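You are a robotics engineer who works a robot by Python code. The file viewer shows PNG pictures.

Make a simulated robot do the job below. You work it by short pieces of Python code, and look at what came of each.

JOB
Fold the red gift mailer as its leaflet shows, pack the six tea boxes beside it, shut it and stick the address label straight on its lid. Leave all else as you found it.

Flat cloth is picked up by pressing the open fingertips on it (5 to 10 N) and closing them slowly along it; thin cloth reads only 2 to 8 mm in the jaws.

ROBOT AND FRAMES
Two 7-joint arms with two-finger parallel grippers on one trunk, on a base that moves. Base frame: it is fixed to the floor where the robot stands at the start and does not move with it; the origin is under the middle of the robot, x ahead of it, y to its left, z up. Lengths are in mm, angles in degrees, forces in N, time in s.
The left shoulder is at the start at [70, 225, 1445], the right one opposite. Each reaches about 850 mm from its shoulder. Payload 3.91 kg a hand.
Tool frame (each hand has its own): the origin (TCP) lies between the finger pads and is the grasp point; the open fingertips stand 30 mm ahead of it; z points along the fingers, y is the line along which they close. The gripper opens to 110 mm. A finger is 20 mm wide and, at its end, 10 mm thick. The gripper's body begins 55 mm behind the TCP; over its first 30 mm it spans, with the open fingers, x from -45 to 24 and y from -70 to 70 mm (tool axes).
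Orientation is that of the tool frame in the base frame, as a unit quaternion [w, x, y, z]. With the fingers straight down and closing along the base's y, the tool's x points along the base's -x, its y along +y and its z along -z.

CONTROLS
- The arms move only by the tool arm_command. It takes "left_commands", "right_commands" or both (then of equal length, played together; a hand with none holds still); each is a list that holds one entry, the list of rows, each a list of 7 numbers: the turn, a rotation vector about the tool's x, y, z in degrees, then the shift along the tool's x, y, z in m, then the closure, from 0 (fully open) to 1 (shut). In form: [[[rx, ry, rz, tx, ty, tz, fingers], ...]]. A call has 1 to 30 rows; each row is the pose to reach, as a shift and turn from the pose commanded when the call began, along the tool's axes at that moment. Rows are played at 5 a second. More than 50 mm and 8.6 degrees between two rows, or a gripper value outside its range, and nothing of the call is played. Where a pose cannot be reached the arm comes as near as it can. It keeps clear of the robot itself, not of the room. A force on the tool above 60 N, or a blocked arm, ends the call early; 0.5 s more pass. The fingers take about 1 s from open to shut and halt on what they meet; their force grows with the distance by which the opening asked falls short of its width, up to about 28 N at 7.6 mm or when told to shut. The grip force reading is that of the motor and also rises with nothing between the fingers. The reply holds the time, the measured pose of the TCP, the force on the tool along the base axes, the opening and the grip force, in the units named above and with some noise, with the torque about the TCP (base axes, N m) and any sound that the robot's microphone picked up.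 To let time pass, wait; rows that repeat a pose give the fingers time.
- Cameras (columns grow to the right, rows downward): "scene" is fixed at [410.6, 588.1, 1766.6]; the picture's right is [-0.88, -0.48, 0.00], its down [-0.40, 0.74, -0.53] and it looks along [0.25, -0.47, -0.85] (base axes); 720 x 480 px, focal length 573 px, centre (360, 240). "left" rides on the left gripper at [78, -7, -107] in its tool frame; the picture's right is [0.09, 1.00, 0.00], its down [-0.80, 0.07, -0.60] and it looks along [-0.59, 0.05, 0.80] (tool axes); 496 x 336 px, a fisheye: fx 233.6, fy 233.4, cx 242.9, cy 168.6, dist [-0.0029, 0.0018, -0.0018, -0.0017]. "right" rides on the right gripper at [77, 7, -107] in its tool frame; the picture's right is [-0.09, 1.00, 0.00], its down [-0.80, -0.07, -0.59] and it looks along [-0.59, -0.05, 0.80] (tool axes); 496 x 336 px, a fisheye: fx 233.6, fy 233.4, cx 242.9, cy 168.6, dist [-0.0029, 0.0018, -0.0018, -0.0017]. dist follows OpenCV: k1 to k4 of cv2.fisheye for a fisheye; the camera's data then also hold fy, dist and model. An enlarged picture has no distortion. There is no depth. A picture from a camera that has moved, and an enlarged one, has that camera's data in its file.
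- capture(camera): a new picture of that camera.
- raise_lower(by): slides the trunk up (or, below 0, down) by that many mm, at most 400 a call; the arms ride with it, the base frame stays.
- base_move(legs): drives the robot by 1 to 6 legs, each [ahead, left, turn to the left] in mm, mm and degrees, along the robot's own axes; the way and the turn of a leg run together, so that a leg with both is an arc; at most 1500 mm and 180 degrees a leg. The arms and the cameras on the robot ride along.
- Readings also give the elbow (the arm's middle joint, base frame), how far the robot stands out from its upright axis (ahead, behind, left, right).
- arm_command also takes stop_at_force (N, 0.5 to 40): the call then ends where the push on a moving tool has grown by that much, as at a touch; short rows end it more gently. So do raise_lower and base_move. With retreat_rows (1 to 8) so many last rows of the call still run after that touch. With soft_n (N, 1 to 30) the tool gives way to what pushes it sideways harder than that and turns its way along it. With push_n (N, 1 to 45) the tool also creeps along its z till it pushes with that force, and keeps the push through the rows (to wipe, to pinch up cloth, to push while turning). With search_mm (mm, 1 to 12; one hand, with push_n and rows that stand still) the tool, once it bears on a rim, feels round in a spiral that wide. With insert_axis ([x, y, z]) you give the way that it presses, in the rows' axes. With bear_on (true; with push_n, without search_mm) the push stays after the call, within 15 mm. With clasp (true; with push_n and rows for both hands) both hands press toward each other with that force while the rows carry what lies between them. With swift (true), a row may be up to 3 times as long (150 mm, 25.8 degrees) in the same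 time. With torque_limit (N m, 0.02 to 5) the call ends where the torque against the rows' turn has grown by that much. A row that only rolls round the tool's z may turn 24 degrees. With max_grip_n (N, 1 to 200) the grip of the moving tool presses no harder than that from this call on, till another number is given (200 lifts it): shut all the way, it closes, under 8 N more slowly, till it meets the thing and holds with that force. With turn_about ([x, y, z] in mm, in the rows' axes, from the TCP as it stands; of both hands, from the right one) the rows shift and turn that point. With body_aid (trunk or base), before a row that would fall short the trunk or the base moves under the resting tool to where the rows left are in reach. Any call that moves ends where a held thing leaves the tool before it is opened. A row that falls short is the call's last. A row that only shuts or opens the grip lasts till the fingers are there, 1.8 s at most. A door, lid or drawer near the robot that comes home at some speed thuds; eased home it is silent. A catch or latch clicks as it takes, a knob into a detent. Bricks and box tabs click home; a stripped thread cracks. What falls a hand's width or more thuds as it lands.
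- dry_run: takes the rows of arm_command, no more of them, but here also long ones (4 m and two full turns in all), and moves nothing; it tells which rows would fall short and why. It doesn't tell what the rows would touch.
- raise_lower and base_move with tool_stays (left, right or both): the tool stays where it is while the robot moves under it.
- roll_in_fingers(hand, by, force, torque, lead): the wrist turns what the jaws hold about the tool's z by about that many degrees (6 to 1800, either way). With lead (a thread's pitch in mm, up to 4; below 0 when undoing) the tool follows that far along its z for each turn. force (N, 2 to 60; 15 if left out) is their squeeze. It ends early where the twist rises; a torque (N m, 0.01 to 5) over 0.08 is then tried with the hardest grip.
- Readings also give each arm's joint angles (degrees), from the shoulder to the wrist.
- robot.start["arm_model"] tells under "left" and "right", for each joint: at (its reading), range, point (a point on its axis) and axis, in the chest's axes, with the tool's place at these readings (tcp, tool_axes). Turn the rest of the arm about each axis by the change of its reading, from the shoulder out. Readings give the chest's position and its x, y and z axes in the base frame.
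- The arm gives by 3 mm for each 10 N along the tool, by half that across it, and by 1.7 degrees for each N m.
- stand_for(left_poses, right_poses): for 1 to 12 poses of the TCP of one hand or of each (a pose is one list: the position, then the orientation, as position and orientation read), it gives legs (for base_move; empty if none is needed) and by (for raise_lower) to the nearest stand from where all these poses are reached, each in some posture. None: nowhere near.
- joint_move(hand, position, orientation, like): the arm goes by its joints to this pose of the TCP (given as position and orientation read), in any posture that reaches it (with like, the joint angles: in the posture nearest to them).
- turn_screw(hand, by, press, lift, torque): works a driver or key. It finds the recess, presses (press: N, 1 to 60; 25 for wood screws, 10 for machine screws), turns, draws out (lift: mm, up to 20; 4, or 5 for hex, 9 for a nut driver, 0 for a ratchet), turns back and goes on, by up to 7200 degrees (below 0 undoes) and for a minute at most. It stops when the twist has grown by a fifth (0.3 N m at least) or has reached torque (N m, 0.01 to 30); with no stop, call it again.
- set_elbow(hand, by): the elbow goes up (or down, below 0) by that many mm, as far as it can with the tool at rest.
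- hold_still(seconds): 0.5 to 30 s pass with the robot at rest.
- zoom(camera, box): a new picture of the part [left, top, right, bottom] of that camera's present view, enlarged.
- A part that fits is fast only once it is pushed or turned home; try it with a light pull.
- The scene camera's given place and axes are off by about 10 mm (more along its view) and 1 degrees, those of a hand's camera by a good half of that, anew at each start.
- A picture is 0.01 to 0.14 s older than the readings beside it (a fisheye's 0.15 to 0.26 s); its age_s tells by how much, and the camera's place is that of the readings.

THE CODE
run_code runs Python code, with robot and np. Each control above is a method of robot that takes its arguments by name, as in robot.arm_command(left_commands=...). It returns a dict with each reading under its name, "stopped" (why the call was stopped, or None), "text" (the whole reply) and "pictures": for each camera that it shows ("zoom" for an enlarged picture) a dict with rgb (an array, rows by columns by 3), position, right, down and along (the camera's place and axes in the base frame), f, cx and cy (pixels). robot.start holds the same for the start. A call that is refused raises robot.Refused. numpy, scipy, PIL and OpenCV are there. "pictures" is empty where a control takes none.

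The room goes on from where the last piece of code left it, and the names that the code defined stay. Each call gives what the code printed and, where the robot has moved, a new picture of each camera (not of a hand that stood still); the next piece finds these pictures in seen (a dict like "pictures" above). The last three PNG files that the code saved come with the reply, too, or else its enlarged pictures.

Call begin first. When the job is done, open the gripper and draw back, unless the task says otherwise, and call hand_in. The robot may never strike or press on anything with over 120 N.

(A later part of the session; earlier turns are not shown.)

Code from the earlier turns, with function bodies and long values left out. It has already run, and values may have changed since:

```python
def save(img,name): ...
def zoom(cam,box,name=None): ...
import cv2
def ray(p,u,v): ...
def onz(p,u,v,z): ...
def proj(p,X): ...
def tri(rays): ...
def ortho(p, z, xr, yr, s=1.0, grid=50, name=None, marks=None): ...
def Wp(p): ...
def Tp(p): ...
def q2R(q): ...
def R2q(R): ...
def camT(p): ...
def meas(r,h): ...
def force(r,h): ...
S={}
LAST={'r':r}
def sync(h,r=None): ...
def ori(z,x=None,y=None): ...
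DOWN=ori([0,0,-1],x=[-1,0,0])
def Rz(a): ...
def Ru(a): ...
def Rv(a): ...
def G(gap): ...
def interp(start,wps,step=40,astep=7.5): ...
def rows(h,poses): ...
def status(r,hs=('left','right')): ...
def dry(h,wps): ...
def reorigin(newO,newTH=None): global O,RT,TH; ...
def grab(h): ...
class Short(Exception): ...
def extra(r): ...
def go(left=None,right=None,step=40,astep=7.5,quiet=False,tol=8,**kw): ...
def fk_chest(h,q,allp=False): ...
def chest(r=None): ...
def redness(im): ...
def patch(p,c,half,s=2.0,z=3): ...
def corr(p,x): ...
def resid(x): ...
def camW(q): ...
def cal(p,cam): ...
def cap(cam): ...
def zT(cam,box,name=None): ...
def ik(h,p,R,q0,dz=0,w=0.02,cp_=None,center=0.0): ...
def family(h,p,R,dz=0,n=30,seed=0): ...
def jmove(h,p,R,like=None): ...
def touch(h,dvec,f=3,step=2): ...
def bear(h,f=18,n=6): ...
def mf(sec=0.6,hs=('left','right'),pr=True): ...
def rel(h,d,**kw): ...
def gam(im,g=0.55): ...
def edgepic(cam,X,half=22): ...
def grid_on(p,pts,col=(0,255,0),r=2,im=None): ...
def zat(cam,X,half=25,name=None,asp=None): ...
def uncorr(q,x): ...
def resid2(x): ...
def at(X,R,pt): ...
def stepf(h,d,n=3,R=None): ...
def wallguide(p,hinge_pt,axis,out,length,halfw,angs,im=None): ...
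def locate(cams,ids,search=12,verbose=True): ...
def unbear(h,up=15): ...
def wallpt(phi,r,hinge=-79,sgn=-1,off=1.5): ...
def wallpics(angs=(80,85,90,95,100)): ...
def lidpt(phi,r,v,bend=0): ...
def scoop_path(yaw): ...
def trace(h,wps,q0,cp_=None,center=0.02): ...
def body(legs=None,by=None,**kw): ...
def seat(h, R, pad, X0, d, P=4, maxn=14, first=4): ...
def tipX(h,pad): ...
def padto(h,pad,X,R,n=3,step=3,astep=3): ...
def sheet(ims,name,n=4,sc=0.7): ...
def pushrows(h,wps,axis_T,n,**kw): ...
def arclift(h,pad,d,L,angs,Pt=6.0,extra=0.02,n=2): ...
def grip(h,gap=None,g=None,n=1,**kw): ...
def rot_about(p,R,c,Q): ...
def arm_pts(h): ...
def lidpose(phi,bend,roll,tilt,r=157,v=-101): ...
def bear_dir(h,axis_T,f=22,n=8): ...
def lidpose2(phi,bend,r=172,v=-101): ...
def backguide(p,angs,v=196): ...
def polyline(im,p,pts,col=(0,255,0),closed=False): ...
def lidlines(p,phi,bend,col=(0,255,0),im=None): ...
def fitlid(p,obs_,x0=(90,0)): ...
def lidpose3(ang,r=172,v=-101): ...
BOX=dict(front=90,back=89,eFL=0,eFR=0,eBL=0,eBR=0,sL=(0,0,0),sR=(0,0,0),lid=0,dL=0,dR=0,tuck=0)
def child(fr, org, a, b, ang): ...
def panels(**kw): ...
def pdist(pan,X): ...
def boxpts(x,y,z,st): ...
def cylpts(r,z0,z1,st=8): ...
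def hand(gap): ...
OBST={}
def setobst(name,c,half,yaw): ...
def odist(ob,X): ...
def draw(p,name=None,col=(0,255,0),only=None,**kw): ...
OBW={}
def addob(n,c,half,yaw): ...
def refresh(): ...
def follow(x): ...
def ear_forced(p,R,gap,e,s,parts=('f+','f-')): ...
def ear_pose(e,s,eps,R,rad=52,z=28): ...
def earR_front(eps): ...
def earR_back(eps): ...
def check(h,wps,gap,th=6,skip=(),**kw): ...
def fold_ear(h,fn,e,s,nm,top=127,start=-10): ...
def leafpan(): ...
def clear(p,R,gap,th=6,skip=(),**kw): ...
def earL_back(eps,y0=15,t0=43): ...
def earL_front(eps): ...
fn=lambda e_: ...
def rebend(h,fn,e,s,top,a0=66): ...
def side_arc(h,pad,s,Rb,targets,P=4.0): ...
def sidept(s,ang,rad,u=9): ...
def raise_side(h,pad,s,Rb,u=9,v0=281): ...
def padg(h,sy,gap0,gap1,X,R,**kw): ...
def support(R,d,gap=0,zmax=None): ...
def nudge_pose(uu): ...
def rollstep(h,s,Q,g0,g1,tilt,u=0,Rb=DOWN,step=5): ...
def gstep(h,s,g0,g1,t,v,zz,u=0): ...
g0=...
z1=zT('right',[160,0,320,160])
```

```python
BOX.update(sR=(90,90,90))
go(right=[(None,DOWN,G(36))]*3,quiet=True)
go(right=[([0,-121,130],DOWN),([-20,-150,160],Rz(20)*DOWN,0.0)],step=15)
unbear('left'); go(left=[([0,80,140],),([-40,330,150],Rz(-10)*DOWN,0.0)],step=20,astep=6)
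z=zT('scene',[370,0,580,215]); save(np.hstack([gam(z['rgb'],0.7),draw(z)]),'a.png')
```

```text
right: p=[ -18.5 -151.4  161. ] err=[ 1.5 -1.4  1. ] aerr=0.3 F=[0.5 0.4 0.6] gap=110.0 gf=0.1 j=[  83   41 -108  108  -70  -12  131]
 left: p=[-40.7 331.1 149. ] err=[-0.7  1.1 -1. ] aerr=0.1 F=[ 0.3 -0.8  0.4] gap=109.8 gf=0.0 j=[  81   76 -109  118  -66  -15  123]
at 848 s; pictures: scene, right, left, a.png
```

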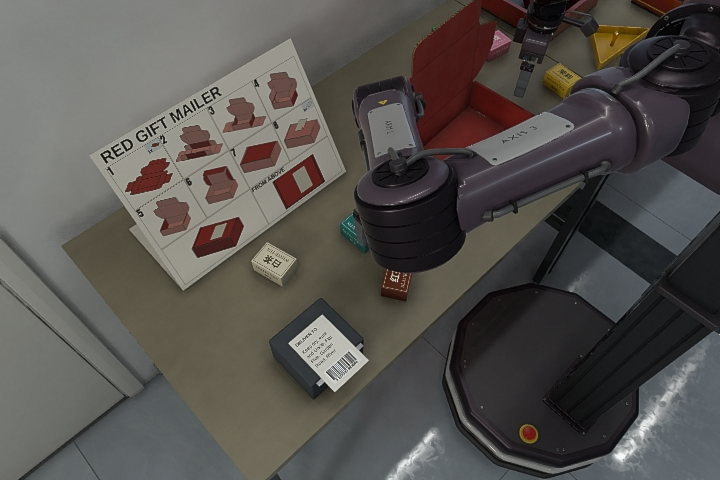

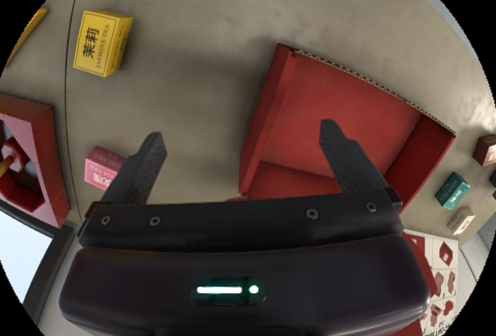

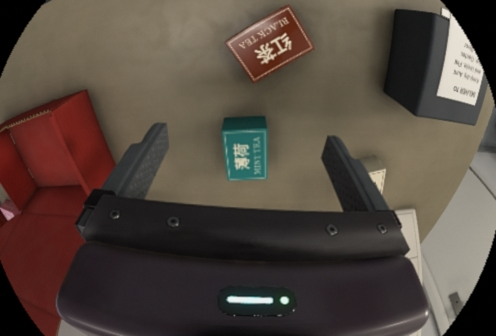

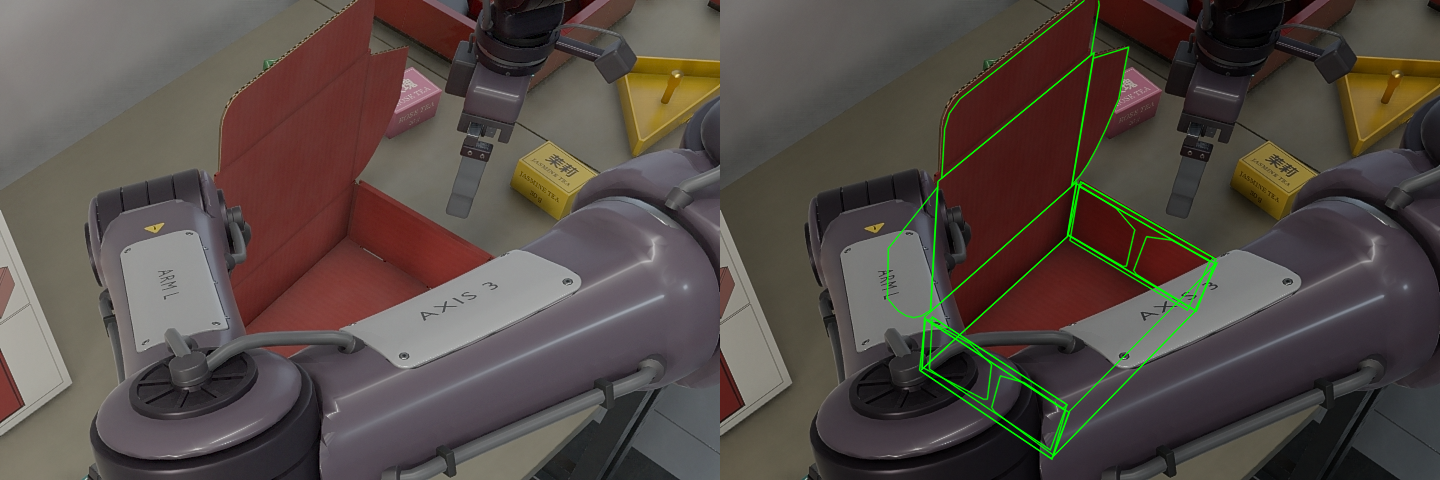

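```python
def tea_view(cam,names,z=35,half=60,s=3):
    ims=[]
    for n in names:
        c,h,y=OBST[n]; p=zat(cam,[c[0],c[1],z],half=55)
        im=ortho(p,z,(c[0]-half,c[0]+half),(c[1]-half,c[1]+half),s,grid=0)
        pts=[Rz(y).apply([a*h[0],b*h[1],0])[:2] for a,b in ((1,1),(1,-1),(-1,-1),(-1,1))]
        pp=np.array([[(half-q[1])*s,(half-q[0])*s] for q in pts]); im=np.ascontiguousarray(gam(im,0.7))
        cv2.polylines(im,[np.round(pp*16).astype(np.int32)],True,(0,255,0),1,cv2.LINE_AA,4); ims.append(im[:2*half*s,:2*half*s]); print(n,c,y)
    return ims
go(right=[([-50,-330,150],DOWN)],step=25,astep=6)
ims=tea_view('left',['mint','black'])+tea_view('right',['jasmine'])
save(np.hstack(ims),'a.png')
```

```text
right: p=[ -48.  -330.6  150.6] err=[ 2.  -0.6  0.6] aerr=0.2 F=[ 0.3 -0.   0.1] gap=110.0 gf=0.0 j=[  84   72 -110  110  -66  -10  122]
mint [ 27.5 319.1  17.5] -2.3583954989706495
black [-93.7 356.   17.5] 116.64160450102935
jasmine [ -41.9 -327.4   17.5] -7.3583954989706495
at 850 s; pictures: scene, right, a.png
```

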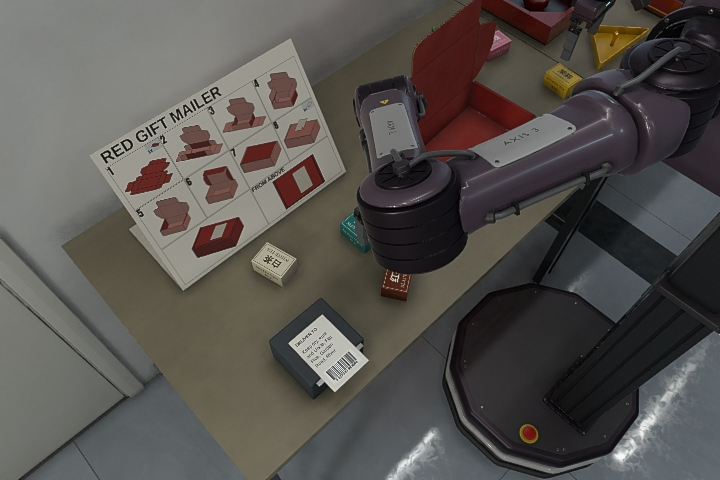

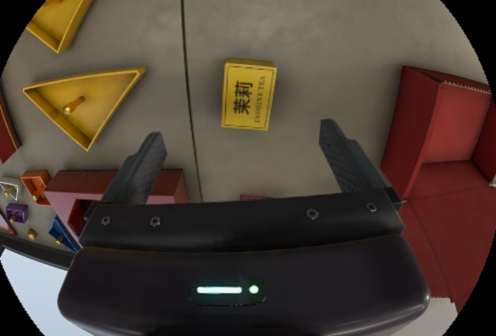

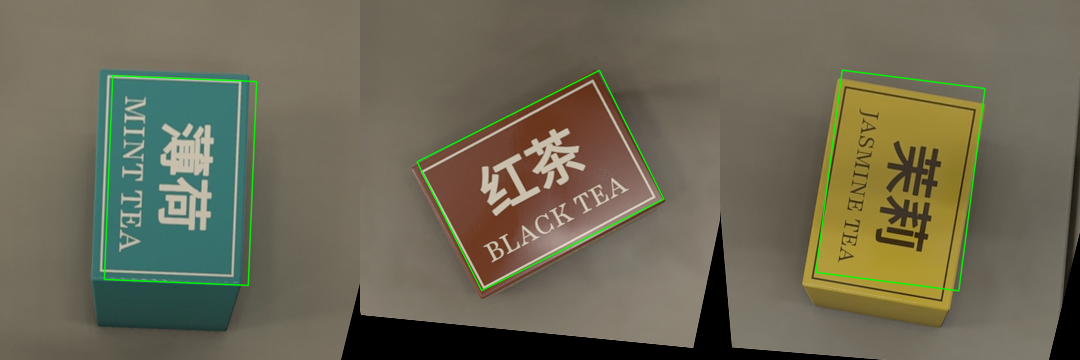

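```python
def settea(n,u,v,yaw,z=17.5): addob(n,[u,v,z],[35,24.8,17.5],yaw)
settea('mint',28.5,322.3,-2.3); settea('black',-94.3,356.5,116.6); settea('jasmine',-46,-324.7,-9.5)
def gpose(u,v,yaw,tilt,z):
    R=Rz(yaw)*Rv(-tilt)*DOWN; return np.array([u,v,z])-Rz(yaw).apply([(z-20-(z>39)*3)*np.tan(np.radians(tilt)),0,0]),R
def pick(h,n,yaw,tilt=20,gap=78,via=()):
    c,_,_=OBST[n]; p,R=gpose(c[0],c[1],yaw,tilt,38)
    wps=list(via)+[(p+[0,0,70],R,G(gap)),(p,R)]
    bad=check(h,wps,gap,th=4,skip=(n,)); t=dry(h,wps); print(t)
    if bad or 'every row' not in t: return False
    go(**{h:wps[:-1]},step=25,astep=6,quiet=True); go(**{h:wps[-1:]},step=12)
    r=go(**{h:[(None,None,1.0)]*5},max_grip_n=10)
    r=go(**{h:[(p+[0,0,20],),(p+[0,0,110],)]},step=15)
    print('gap',r[h+'_finger_gap']); return 44<r[h+'_finger_gap']<53
def held_view(h,tilt,name='a.png'):
    P,R=meas(LAST['r'],h); z=zT(h,[160,40,330,210]); Rt=R*DOWN.inv()*Rv(tilt)
    c=P+Rt.apply([18*np.tan(np.radians(tilt)),0,-3]); im=np.ascontiguousarray(gam(z['rgb'],0.7))
    for dz in (0,-35): polyline(im,z,[c+Rt.apply([a*35,b*24.8,dz]) for a,b in ((1,1),(1,-1),(-1,-1),(-1,1))],(0,255,0),True)
    save(im,name)
ok=pick('left','mint',-2.3); print(ok)
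if ok: held_view('left',20)
```

```text
check left {}
every row is in reach
 left: p=[ 21.5 324.9  38.9] err=[-0.5  2.3  0.9] aerr=0.1 F=[ 0.4 -0.7  0.3] gap=77.7 gf=0.0 j=[  65   66 -116  103  -24  -29  114]
 left: p=[ 21.7 324.7  39.3] err=[-0.2  2.1  1.3] aerr=0.3 F=[-0.7  0.4  1.8] gap=49.2 gf=8.5 j=[  65   66 -116  103  -24  -29  114]
 left: p=[ 21.6 322.8 148.8] err=[-0.4  0.2  0.8] aerr=0.3 F=[-0.  -0.3  0. ] gap=49.2 gf=8.2 j=[  75   78 -107  119  -45  -29  121]
gap 49.2
True
at 859 s; pictures: scene, left, a.png
```

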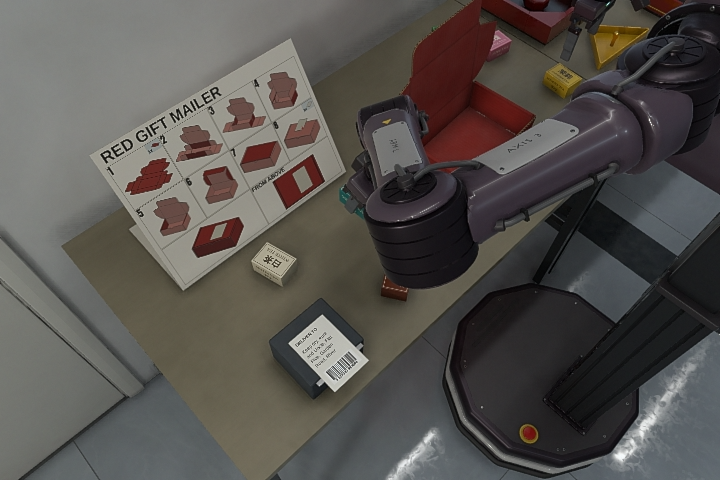

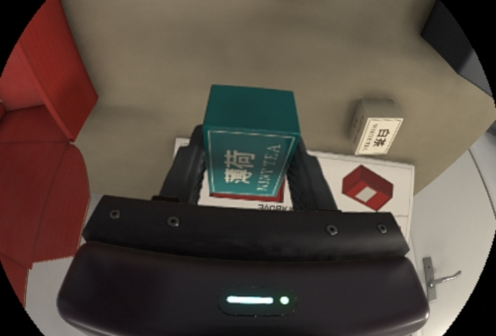

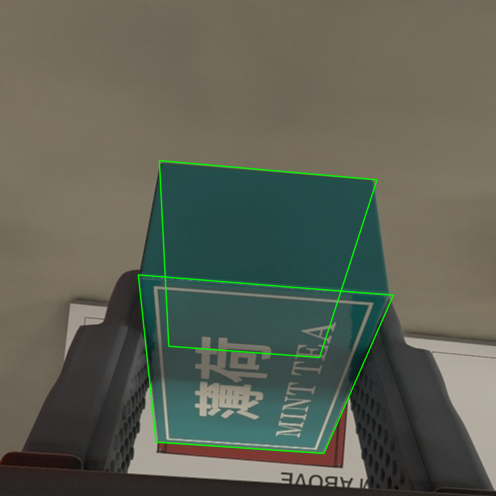

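```python
def place(h,n,u,v,tilt=20,via=(),yaw=0):
    p,R=gpose(u,v,yaw,tilt,41); back=np.array([-12.,0,0]) if u>0 else np.array([0,0,0.])
    wps=list(via)+[(p+back+[0,0,95],R),(p+back+[0,0,42],R),(p+[0,0,25],R),(p+[0,0,5],R)]
    OBW.pop(n,None); refresh()
    bad=check(h,wps,50,th=2.5,skip=('base','table')); t=dry(h,wps); print(t)
    if [k for k,d in bad.items() if d<1.5] or 'every row' not in t: return False
    go(**{h:wps[:-3]},step=25,astep=6,quiet=True)
    r=go(**{h:wps[-3:]},step=8,stop_at_force=5)
    if r['stopped']: print('EARLY CONTACT'); return False
    r=touch(h,[0,0,-9],f=2.5,step=1.5)
    go(**{h:[(None,None,G(56))]*4},quiet=True)
    go(**{h:[(S[h][0]+[0,0,40],),(S[h][0]+back*2+[0,0,95],)]},step=12,max_grip_n=200)
    settea(n,u,v,yaw,20.5); return True
ok=place('left','mint',40,70); print(ok)
z=zT('left',[130,0,400,200]); save(np.hstack([gam(z['rgb'],0.7),draw(z,only=['base','F','B','iL','iR'])]),'a.png')
```

```text
check left {}
every row is in reach
 left: p=[32.6 72.5 44.9] err=[-0.8  2.5 -1.1] aerr=0.2 F=[ 0.3  0.3 -0.7] gap=49.2 gf=8.8 j=[  63   25 -106   92  -52  -44  152]
  >> ["stopped in row 5 (left hand): the force on the tool changed by as much as was asked; the commanded pose now lies on the row's line, as far along as the tool got"]
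 left: p=[34.  71.6 42.3] err=[0. 0. 0.] aerr=0.0 F=[-0.2 -0.1 -0.6] gap=49.2 gf=8.6 j=[  63   25 -106   91  -51  -44  152]
 left: p=[ 10.3  71.5 137.2] err=[ 0.3 -0.1 -0.1] aerr=0.0 F=[ 0.5  1.  -0.6] gap=56.3 gf=0.0 j=[ 68  28 -98 107 -74 -44 170]
True
at 872 s; pictures: scene, left, a.png
```

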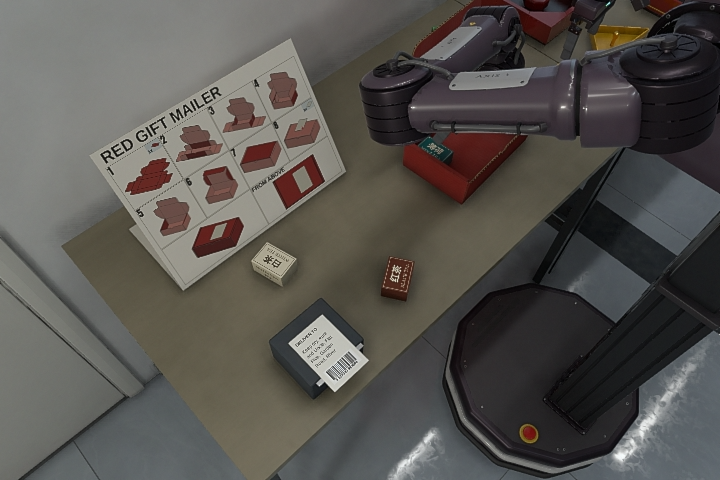

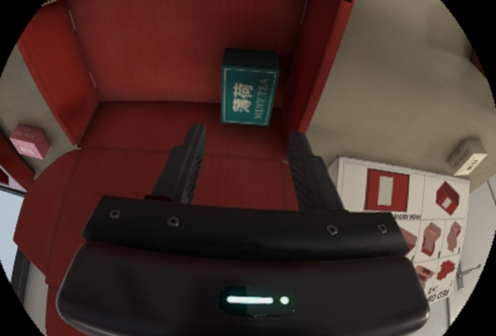

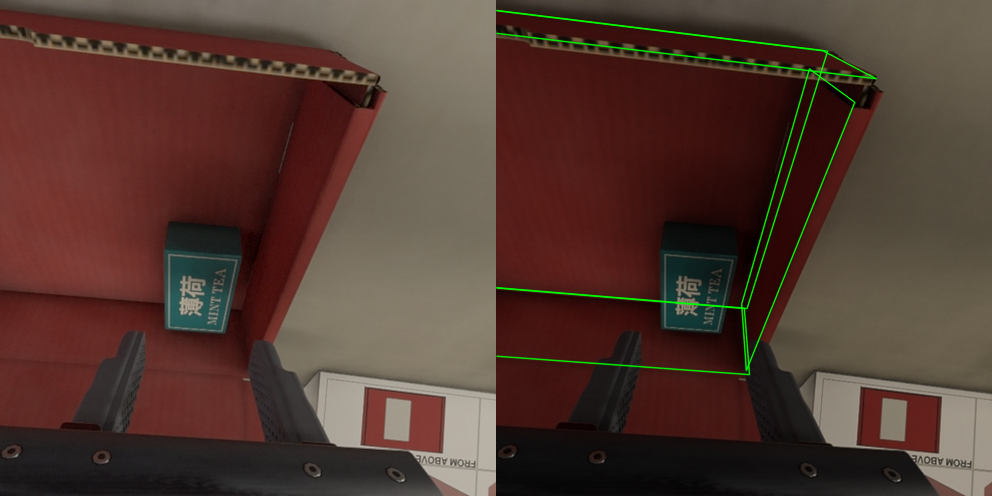

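```python
go(left=[([-10,250,150],Rz(-5)*DOWN,G(78)),([40,470,150],Rz(10)*Rv(-10)*DOWN)],step=30,astep=6)
wps=[([170,-300,140],Rz(45)*Rv(-15)*DOWN,G(78))]
print(check('right',wps,78),dry('right',wps)); go(right=wps,step=30,astep=6)
ims=tea_view('left',['white'])+tea_view('right',['rose','green']); save(np.hstack(ims),'a.png')
```

```text
left: p=[ 39.3 471.2 148.1] err=[-0.7  1.2 -1.9] aerr=0.3 F=[ 0.1 -0.1 -0.5] gap=78.3 gf=0.0 j=[ 67  84 -92  98 -56 -10 116]
check right {}
{} every row is in reach
 right: p=[ 170.2 -298.3  140. ] err=[0.2 1.7 0. ] aerr=0.3 F=[-0.4 -0.1 -1.1] gap=77.8 gf=0.0 j=[  83   43 -111   66  -50   11   69]
white [101.6 491.4  17.5] 9.64160450102935
rose [ 151.4 -320.    17.5] 76.64160450102935
green [ 262.7 -265.6   17.5] 53.641604501029356
at 877 s; pictures: scene, right, left, a.png
```

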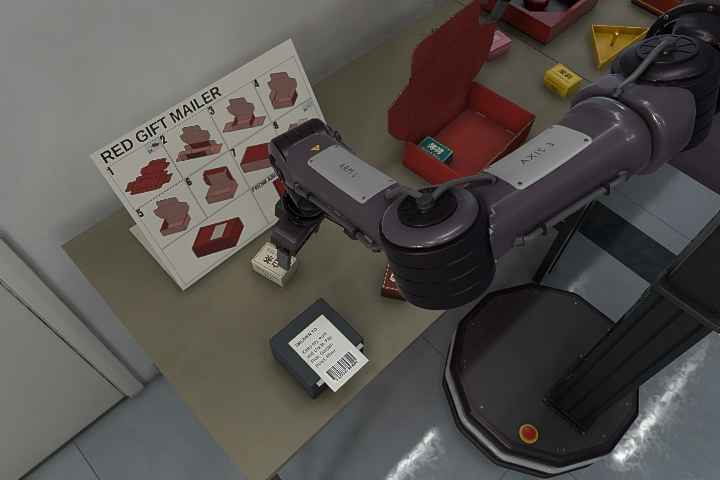

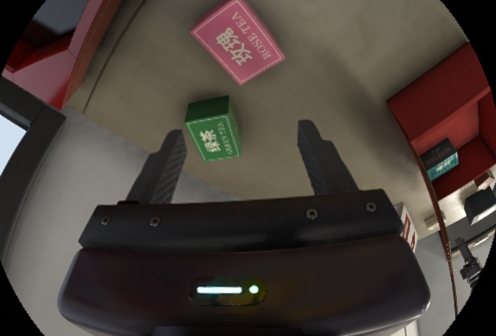

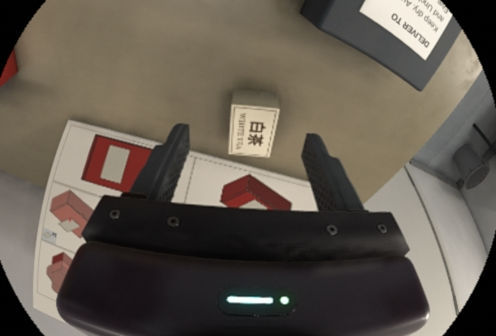

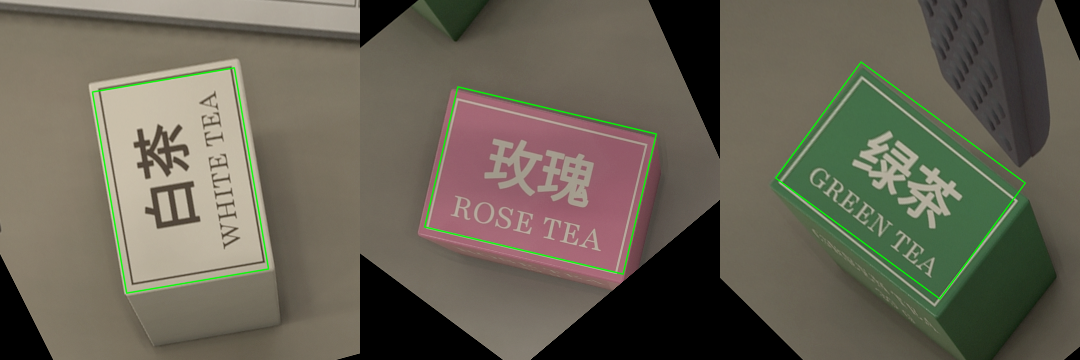

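```python
settea('white',103,491.4,9.6); settea('rose',149.5,-319,76.5); settea('green',259.5,-266,52)
ok=pick('right','rose',76.5); print(ok)
if ok:
    held_view('right',20)
    ok=place('right','rose',40,0,via=[([10,-240,150],Rz(25)*Rv(-20)*DOWN)]); print(ok)
```

```text
check right {}
every row is in reach
 right: p=[ 147.9 -328.    39.1] err=[-0.1 -2.6  1.1] aerr=0.3 F=[-0.4  0.6 -0.8] gap=77.8 gf=0.0 j=[  71   32 -120   40  -38   35   33]
 right: p=[ 149.6 -326.1   39. ] err=[ 1.6 -0.8  1. ] aerr=0.3 F=[-0.4  0.   0.5] gap=49.4 gf=8.5 j=[  71   31 -121   39  -38   36   33]
 right: p=[ 149.3 -327.   149.1] err=[ 1.3 -1.7  1.1] aerr=0.3 F=[ 0.3 -0.1 -0.8] gap=49.4 gf=8.1 j=[  88   44 -121   62  -49   30   36]
gap 49.4
True
check right {('f+', 'mint'): 6.2}
every row is in reach
 right: p=[32.6 -0.3 46.6] err=[-0.8 -0.3  0.6] aerr=0.3 F=[ 0.3 -0.1 -0.5] gap=49.4 gf=7.6 j=[  66   14 -110   85  -51  -39  150]
  >> ["stopped in row 5 (right hand): the force on the tool changed by as much as was asked; the commanded pose now lies on the row's line, as far along as the tool got"]
 right: p=[32.5 -1.8 42.8] err=[0. 0. 0.] aerr=0.0 F=[-0.4 -0.3 -0.1] gap=49.4 gf=8.1 j=[  66   14 -110   85  -51  -39  150]
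 right: p=[  9.   -1.7 136.8] err=[ 0.6  0.1 -1. ] aerr=0.0 F=[-0.5 -0.1 -0.2] gap=56.2 gf=0.1 j=[  72   18 -101  101  -71  -40  165]
True
at 902 s; pictures: scene, right, a.png
```

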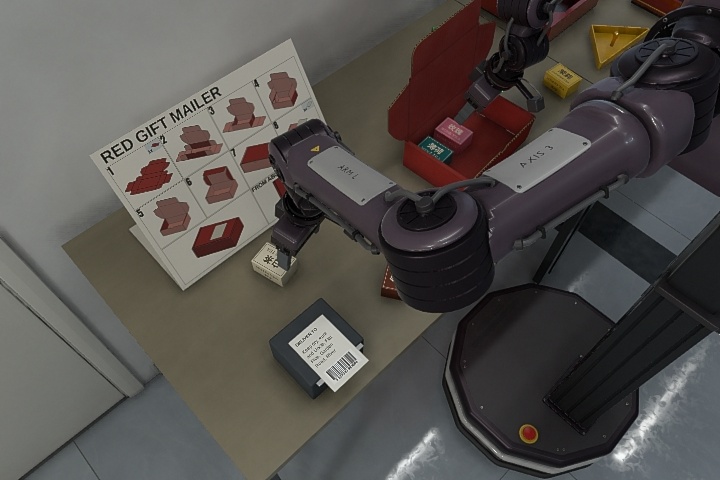

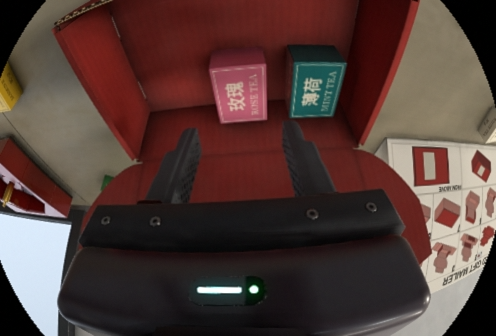

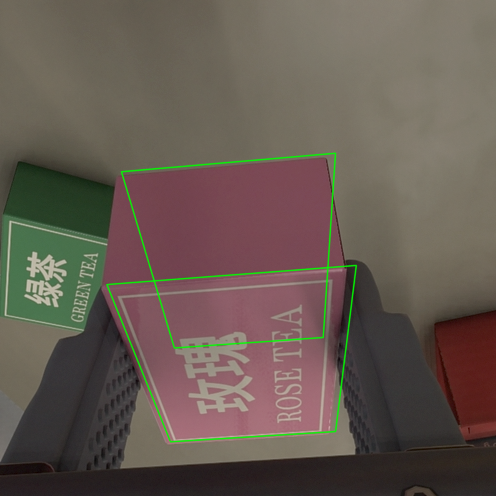

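```python
go(right=[([0,-260,150],Rz(30)*Rv(-20)*DOWN,G(78)),([120,-300,140],Rz(52)*Rv(-20)*DOWN)],step=25,astep=6)
body(legs=[[80,-20,0]],tool_stays='both')
ok=pick('right','green',52); print(ok)
if ok:
    held_view('right',20)
    ok=place('right','green',40,-70,via=[([140,-290,150],Rz(45)*Rv(-20)*DOWN),([10,-240,150],Rz(25)*Rv(-20)*DOWN)]); print(ok)
```

```text
right: p=[ 119.6 -300.1  138.3] err=[-0.4 -0.1 -1.7] aerr=0.3 F=[-0.7 -0.1 -0.1] gap=78.3 gf=0.1 j=[  82   54 -111   80  -45    9   63]
[] None [281.9, -181.6, -17.3] [-328.6   10.8  555. ]
 left: p=[ 37.7 472.4 147.9] err=[0. 0. 0.] aerr=0.0 F=[ 0.2  0.1 -0.5] gap=78.3 gf=0.1 j=[ 65  98 -97 109 -48 -10 112]
 right: p=[ 119.8 -299.   139.7] err=[0. 0. 0.] aerr=0.0 F=[-0.  -0.3 -0.4] gap=78.3 gf=0.0 j=[  82   65 -112  100  -43    0   66]
check right {}
every row is in reach
 right: p=[ 256.2 -271.2   36.8] err=[ 0.7 -0.1 -1.2] aerr=0.3 F=[-0.6 -0.  -0.4] gap=78.3 gf=0.0 j=[  69   30 -110   50  -37   15   61]
 right: p=[ 255.9 -271.6   37. ] err=[ 0.4 -0.4 -1. ] aerr=0.4 F=[ 0.2 -0.3  0.1] gap=49.2 gf=8.7 j=[  69   31 -110   50  -37   15   61]
 right: p=[ 255.9 -272.   146.9] err=[ 0.5 -0.8 -1.1] aerr=0.2 F=[-0.6  1.   0.3] gap=49.2 gf=8.4 j=[  82   41 -108   69  -47   11   66]
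gap 49.2
True
check right {('f+', 'rose'): 6.2}
every row is in reach
 right: p=[ 32.9 -69.1  44.8] err=[-0.5  0.9 -1.2] aerr=0.2 F=[-0.6 -0.2  0.1] gap=49.2 gf=8.4 j=[  60   27 -108  102  -50  -51  149]
  >> ["stopped in row 5 (right hand): the force on the tool changed by as much as was asked; the commanded pose now lies on the row's line, as far along as the tool got"]
 right: p=[ 34.  -70.8  40.2] err=[0. 0. 0.] aerr=0.0 F=[ 0.1 -0.4 -0.1] gap=49.2 gf=8.3 j=[  59   27 -109  101  -48  -51  148]
 right: p=[  9.5 -69.3 134.5] err=[-0.5  1.6 -0.7] aerr=0.3 F=[0.5 0.2 0.1] gap=56.7 gf=0.1 j=[ 62  28 -98 117 -78 -51 171]
True
at 931 s; pictures: scene, right, a.png
```

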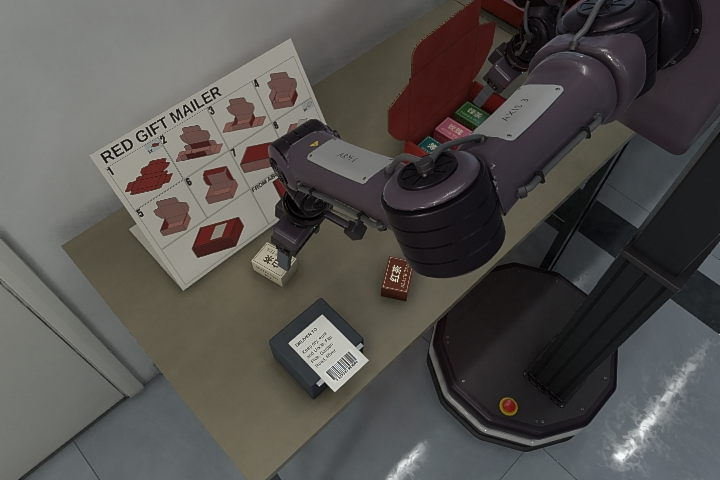

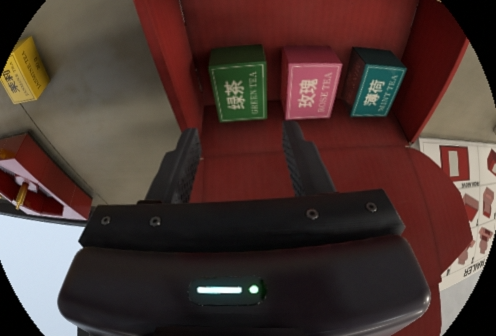

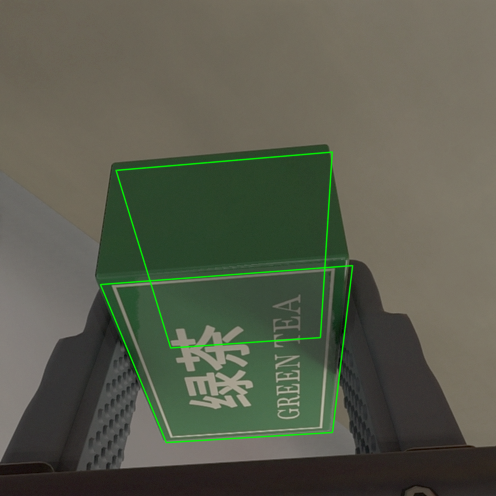

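```python
p=zT('right',[170,0,440,160]); ortho(p,38,(-90,100),(-130,130),3.5,grid=10,name='a.png')
go(right=[([0,-200,150],Rz(10)*Rv(-10)*DOWN,G(78)),([-40,-320,140],Rz(0)*DOWN)],step=25,astep=6)
body(legs=[[-110,0,0]],tool_stays='both')
for h,v in (('left',70),('left',0),('right',0),('right',-70)):
    for t in (0,10):
        p_,R_=gpose(-32,v,0,t,41); q=LAST['r'][h+'_joint angles']
        print(h,v,t,[np.round(ik(h,p_+[0,0,dz],R_,[70,25,-108,100,-55,-20,150])[0]) for dz in (0,90)])
```

```text
right: p=[ -40.7 -318.6  140.2] err=[-0.7  1.4  0.2] aerr=0.4 F=[-0.1 -0.3 -0.3] gap=78.3 gf=0.0 j=[ 63  78 -94 122 -66 -21 126]
[] None [169.3, -156.0, -17.0] [-437.4   16.2  553.4]
 left: p=[ 39.5 472.4 148.8] err=[0. 0. 0.] aerr=0.0 F=[ 0.4 -0.3 -0.3] gap=78.3 gf=0.0 j=[ 68  79 -92  89 -57  -7 112]
 right: p=[ -40.4 -318.9  139.7] err=[0. 0. 0.] aerr=0.0 F=[0.1 0.8 0. ] gap=78.3 gf=0.0 j=[ 72  63 -96 102 -70 -12 123]
left 70 0 [array([ 60.,  25., -97.,  85., -66., -25., 150.]), array([ 66.,  29., -91.,  97., -80., -22., 161.])]
left 70 10 [array([ 57.,  28., -98.,  92., -61., -38., 150.]), array([ 57.,  31., -83., 104., -82., -39., 162.])]
left 0 0 [array([ 56.,  13., -91.,  75., -71., -30., 151.]), array([ 64.,  16., -87.,  87., -84., -25., 164.])]
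left 0 10 [array([ 52.,  17., -90.,  83., -67., -44., 151.]), array([ 60.,  17., -86.,  94., -84., -39., 168.])]
right 0 0 [array([  64.,    7., -103.,   72.,  -66.,  -20.,  150.]), array([ 69.,  11., -94.,  85., -80., -20., 159.])]
right 0 10 [array([  60.,   11., -101.,   81.,  -62.,  -35.,  150.]), array([ 62.,  14., -88.,  92., -82., -37., 160.])]
right -70 0 [array([  69.,   17., -111.,   82.,  -61.,  -16.,  150.]), array([ 72.,  23., -97.,  94., -76., -18., 155.])]
right -70 10 [array([  67.,   21., -110.,   90.,  -56.,  -30.,  150.]), array([ 65.,  27., -91., 101., -77., -34., 156.])]
at 936 s; pictures: scene, right, a.png
```

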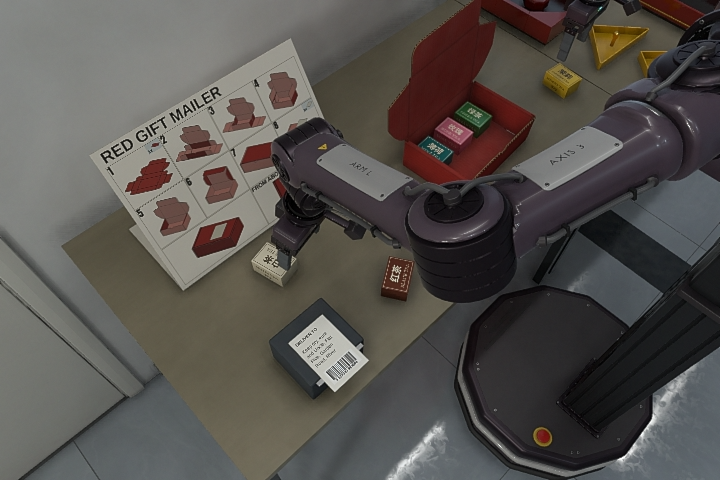

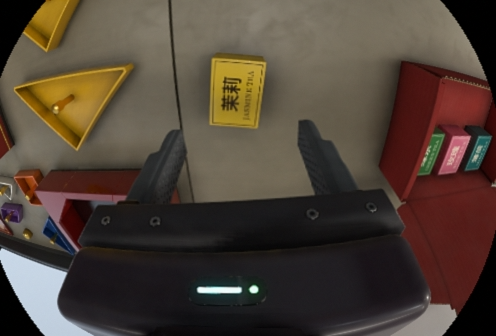

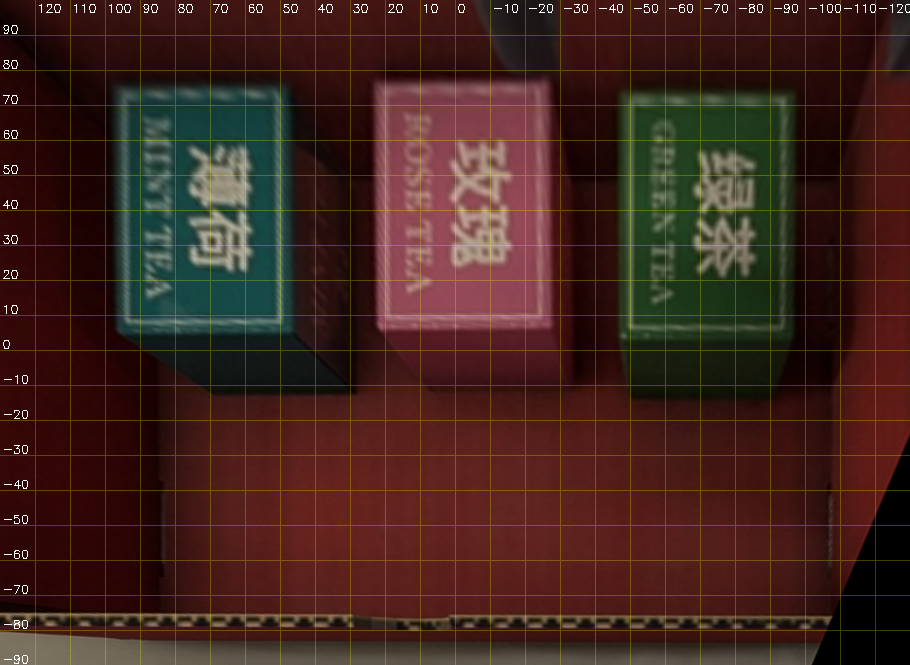

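```python
settea('mint',40.3,72,0,20.5);settea('rose',41.5,-2,0,20.5);settea('green',38.5,-72,0,20.5)
def place2(h,n,u,v,tilt=10,via=()):
    p,R=gpose(u,v,0,tilt,41); back=np.array([-4.,0,0])
    wps=list(via)+[(p+back+[0,0,95],R),(p+back+[0,0,48],R),(p+back+[0,0,4],R),(p+[0,0,3],R)]
    OBW.pop(n,None); refresh()
    bad=check(h,wps,50,th=2.5,skip=('base','table')); t=dry(h,wps); print(t)
    if [k for k,d in bad.items() if d<1.5] or 'every row' not in t: return False
    go(**{h:wps[:-2]},step=25,astep=6,quiet=True)
    r=go(**{h:wps[-2:-1]},step=6,stop_at_force=4)
    if r['stopped']: print('EARLY CONTACT'); return False
    go(**{h:wps[-1:]},step=2,quiet=True)
    r=touch(h,[0,0,-8],f=2.5,step=1.5)
    go(**{h:[(None,None,G(56))]*4},quiet=True)
    go(**{h:[(S[h][0]+[0,0,40],),(S[h][0]+[0,0,90],)]},step=12,max_grip_n=200)
    settea(n,u,v,0,20.5); return True
ims=tea_view('right',['jasmine']); save(ims[0],'b.png')
ok=pick('right','jasmine',-9.5,tilt=10); print(ok)
if ok:
    held_view('right',10)
    ok=place2('right','jasmine',-31,-71); print(ok)
    go(right=[([-30,-250,150],Rz(20)*DOWN)],step=25)
```

```text
jasmine [ -46.  -324.7   17.5] -9.500000000000002
check right {}
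every row is in reach
 right: p=[ -49.  -323.5   39. ] err=[0.1 0.7 1. ] aerr=0.2 F=[-0.1 -0.7  0.5] gap=78.3 gf=0.0 j=[ 58  62 -99  97 -44 -24 122]
 right: p=[ -50.2 -325.2   39.3] err=[-1.  -1.   1.3] aerr=0.2 F=[ 0.8 -1.5  0.6] gap=49.2 gf=8.4 j=[  59   62 -101   97  -43  -24  122]
 right: p=[ -49.4 -325.7  148.4] err=[-0.3 -1.6  0.4] aerr=0.2 F=[ 0.1  0.7 -0.6] gap=49.2 gf=7.8 j=[ 68  71 -93 112 -62 -22 131]
gap 49.2
True
check right {}
every row is in reach
 right: p=[-38.1 -70.   46.9] err=[0.1 1.  1.9] aerr=0.1 F=[ 0.4  0.4 -0.4] gap=49.2 gf=8.4 j=[  60   25 -101   91  -60  -36  146]
  >> ["stopped in row 4 (right hand): the force on the tool changed by as much as was asked; the commanded pose now lies on the row's line, as far along as the tool got"]
 right: p=[-33.4 -71.6  43.8] err=[0. 0. 0.] aerr=0.0 F=[ 0.6  0.1 -1.1] gap=49.2 gf=7.9 j=[  61   24 -102   90  -59  -35  146]
 right: p=[-34.6 -72.  132.1] err=[-1.2 -0.4 -1.7] aerr=0.0 F=[-0.3  0.7 -0.7] gap=56.5 gf=0.0 j=[ 68  28 -95 102 -75 -32 158]
True
 right: p=[ -31.6 -250.   148.8] err=[-1.6  0.  -1.2] aerr=0.4 F=[ 0.7  0.8 -0.3] gap=56.5 gf=0.1 j=[ 72  54 -94 103 -73 -15 114]
at 959 s; pictures: scene, right, b.png, a.png
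```

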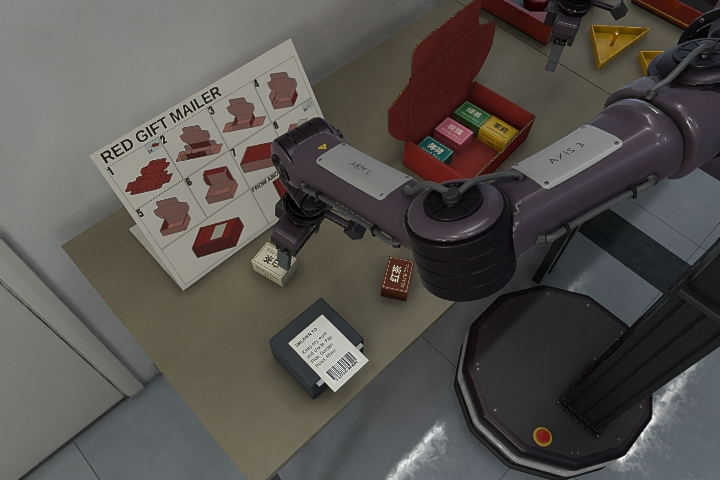

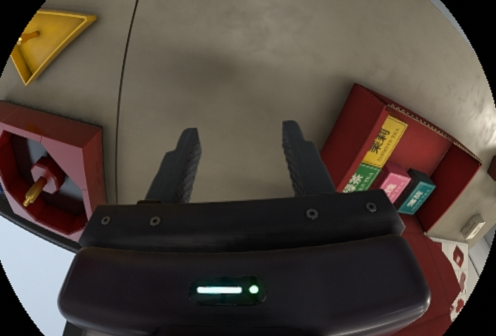

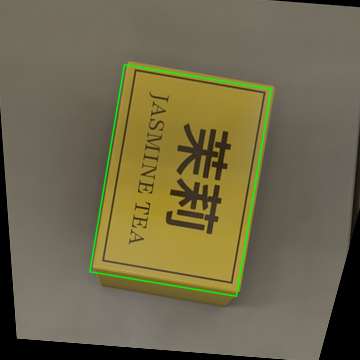

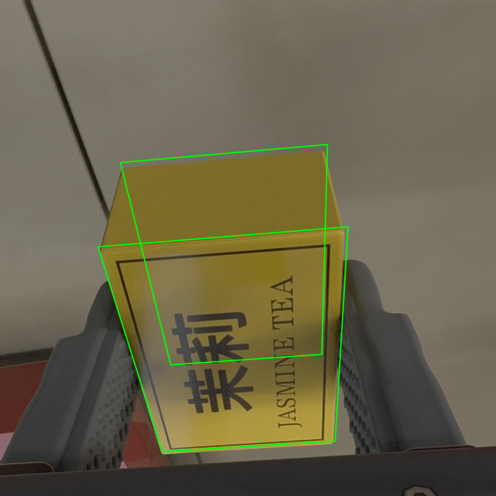

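```python
ok=pick('left','white',9.6,tilt=12); print(ok)
if ok:
    held_view('left',12)
    ok=place2('left','white',-29.5,-1,tilt=12,via=[([-10,300,150],Rv(-12)*DOWN)]); print(ok)
    go(left=[([-60,300,150],Rz(-40)*DOWN,G(78))],step=25,astep=6)
```

```text
check left {}
every row is in reach
 left: p=[ 98.9 487.8  38.3] err=[-0.3 -2.9  0.3] aerr=0.2 F=[-0.4 -0.1 -0.6] gap=78.3 gf=0.1 j=[ 58  59 -93  58 -43  -1 104]
 left: p=[ 98.4 487.3  39. ] err=[-0.8 -3.5  1. ] aerr=0.2 F=[-0.2 -0.1  0.7] gap=49.5 gf=8.5 j=[ 58  59 -93  58 -43  -1 104]
 left: p=[ 98.6 487.9 148.3] err=[-0.6 -2.8  0.3] aerr=0.2 F=[-1.1  1.  -0.7] gap=49.5 gf=8.3 j=[ 70  70 -92  74 -57  -4 107]
gap 49.5
True
check left {('f-', 'jasmine'): 6.2}
every row is in reach
 left: p=[-38.3  -3.5  44.7] err=[-1.  -2.5 -0.3] aerr=0.2 F=[-1.1 -0.2 -0.7] gap=49.5 gf=7.9 j=[ 58  15 -99  85 -64 -41 158]
  >> ["stopped in row 4 (left hand): the force on the tool changed by as much as was asked; the commanded pose now lies on the row's line, as far along as the tool got"]
 left: p=[-34.6  -3.8  42.2] err=[0. 0. 0.] aerr=0.0 F=[ 0.3 -0.4 -0.1] gap=49.5 gf=8.0 j=[ 58  15 -99  84 -63 -41 157]
 left: p=[-34.1  -2.9 130.8] err=[ 0.5  0.9 -1.4] aerr=0.1 F=[0.  0.  0.1] gap=56.3 gf=0.1 j=[ 65  17 -93  96 -80 -37 171]
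True
 left: p=[-59.3 299.4 147.9] err=[ 0.7 -0.6 -2.1] aerr=0.4 F=[ 0.7 -0.4  0. ] gap=78.5 gf=0.0 j=[  73   72 -100  115  -68  -15   94]
at 985 s; pictures: scene, left, a.png
```

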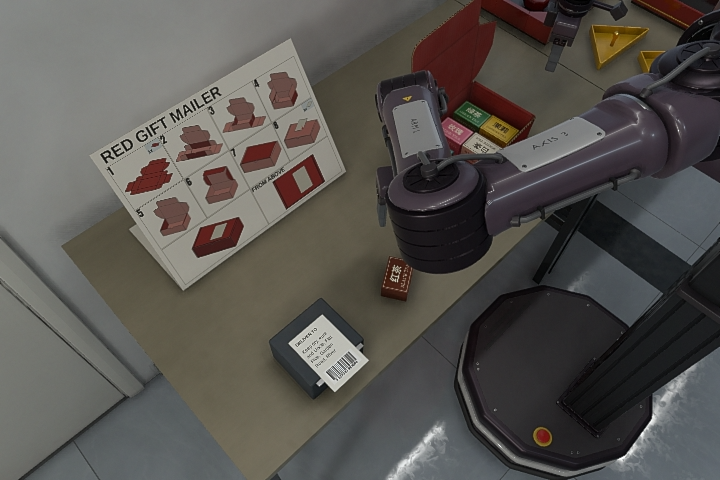

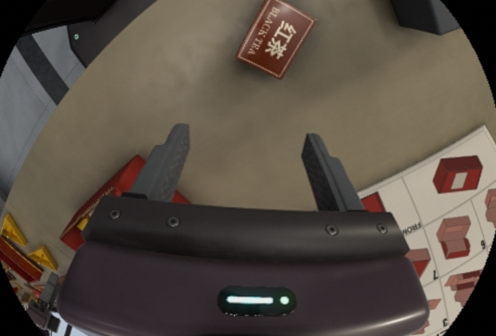

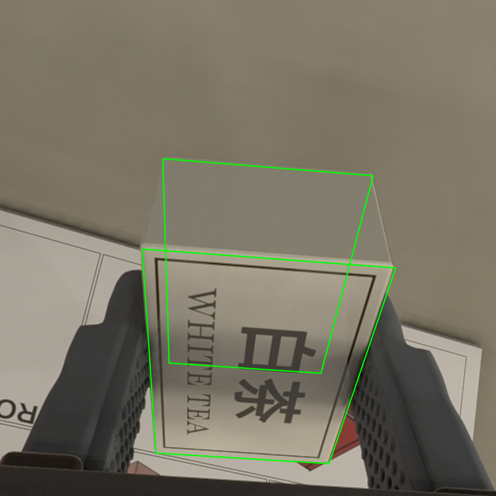

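```python
settea('white',-30.5,-3.5,0,20.5)
ok=pick('left','black',-63.4,tilt=8); print(ok)
if ok:
    held_view('left',8)
    ok=place2('left','black',-30,70,tilt=8,via=[([-50,250,150],Rz(-20)*Rv(-8)*DOWN)]); print(ok)
    go(left=[([-20,30,150],Rz(-12)*Rv(-5)*DOWN,G(110))],step=25,astep=6)
    p=zT('left',[110,0,400,200]); ortho(p,38,(-100,100),(-140,140),3,grid=10,name='b.png')
```

```text
check left {}
every row is in reach
 left: p=[-96.2 357.6  37.3] err=[-0.8 -1.2 -0.7] aerr=0.2 F=[0.6 0.5 0.1] gap=78.5 gf=0.0 j=[  63   78 -113  104  -35  -11   49]
 left: p=[-94.2 358.4  36.7] err=[ 1.3 -0.4 -1.3] aerr=0.4 F=[-0.7  0.4  0. ] gap=49.6 gf=8.2 j=[  62   78 -113  104  -35  -11   49]
 left: p=[-94.2 358.4 147.1] err=[ 1.2 -0.3 -0.9] aerr=0.4 F=[-0.   0.2 -0.4] gap=49.6 gf=7.5 j=[  71   91 -103  119  -55  -10   53]
gap 49.6
True
check left {}
every row is in reach
 left: p=[-35.4  69.4  43.6] err=[ 1.1 -0.6 -1.4] aerr=0.4 F=[-0.2 -0.8  0.1] gap=49.6 gf=7.6 j=[  61   27 -102   93  -60  -34  154]
  >> ["stopped in row 5 (left hand): the force on the tool changed by as much as was asked; the commanded pose now lies on the row's line, as far along as the tool got"]
 left: p=[-31.   70.9  39. ] err=[0. 0. 0.] aerr=0.0 F=[ 0.2  0.1 -0.4] gap=49.8 gf=7.9 j=[  62   27 -104   92  -59  -33  153]
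 left: p=[-31.4  70.  130.7] err=[-0.4 -0.9  1.7] aerr=0.1 F=[-0.1 -0.2 -0.1] gap=56.3 gf=0.0 j=[ 69  30 -97 104 -75 -30 165]
True
 left: p=[-21.2  30.5 151.4] err=[-1.2  0.5  1.4] aerr=0.2 F=[0.3 0.5 0.2] gap=109.5 gf=0.0 j=[ 75  23 -98  98 -76 -21 157]
at 1008 s; pictures: scene, left, a.png, b.png
```

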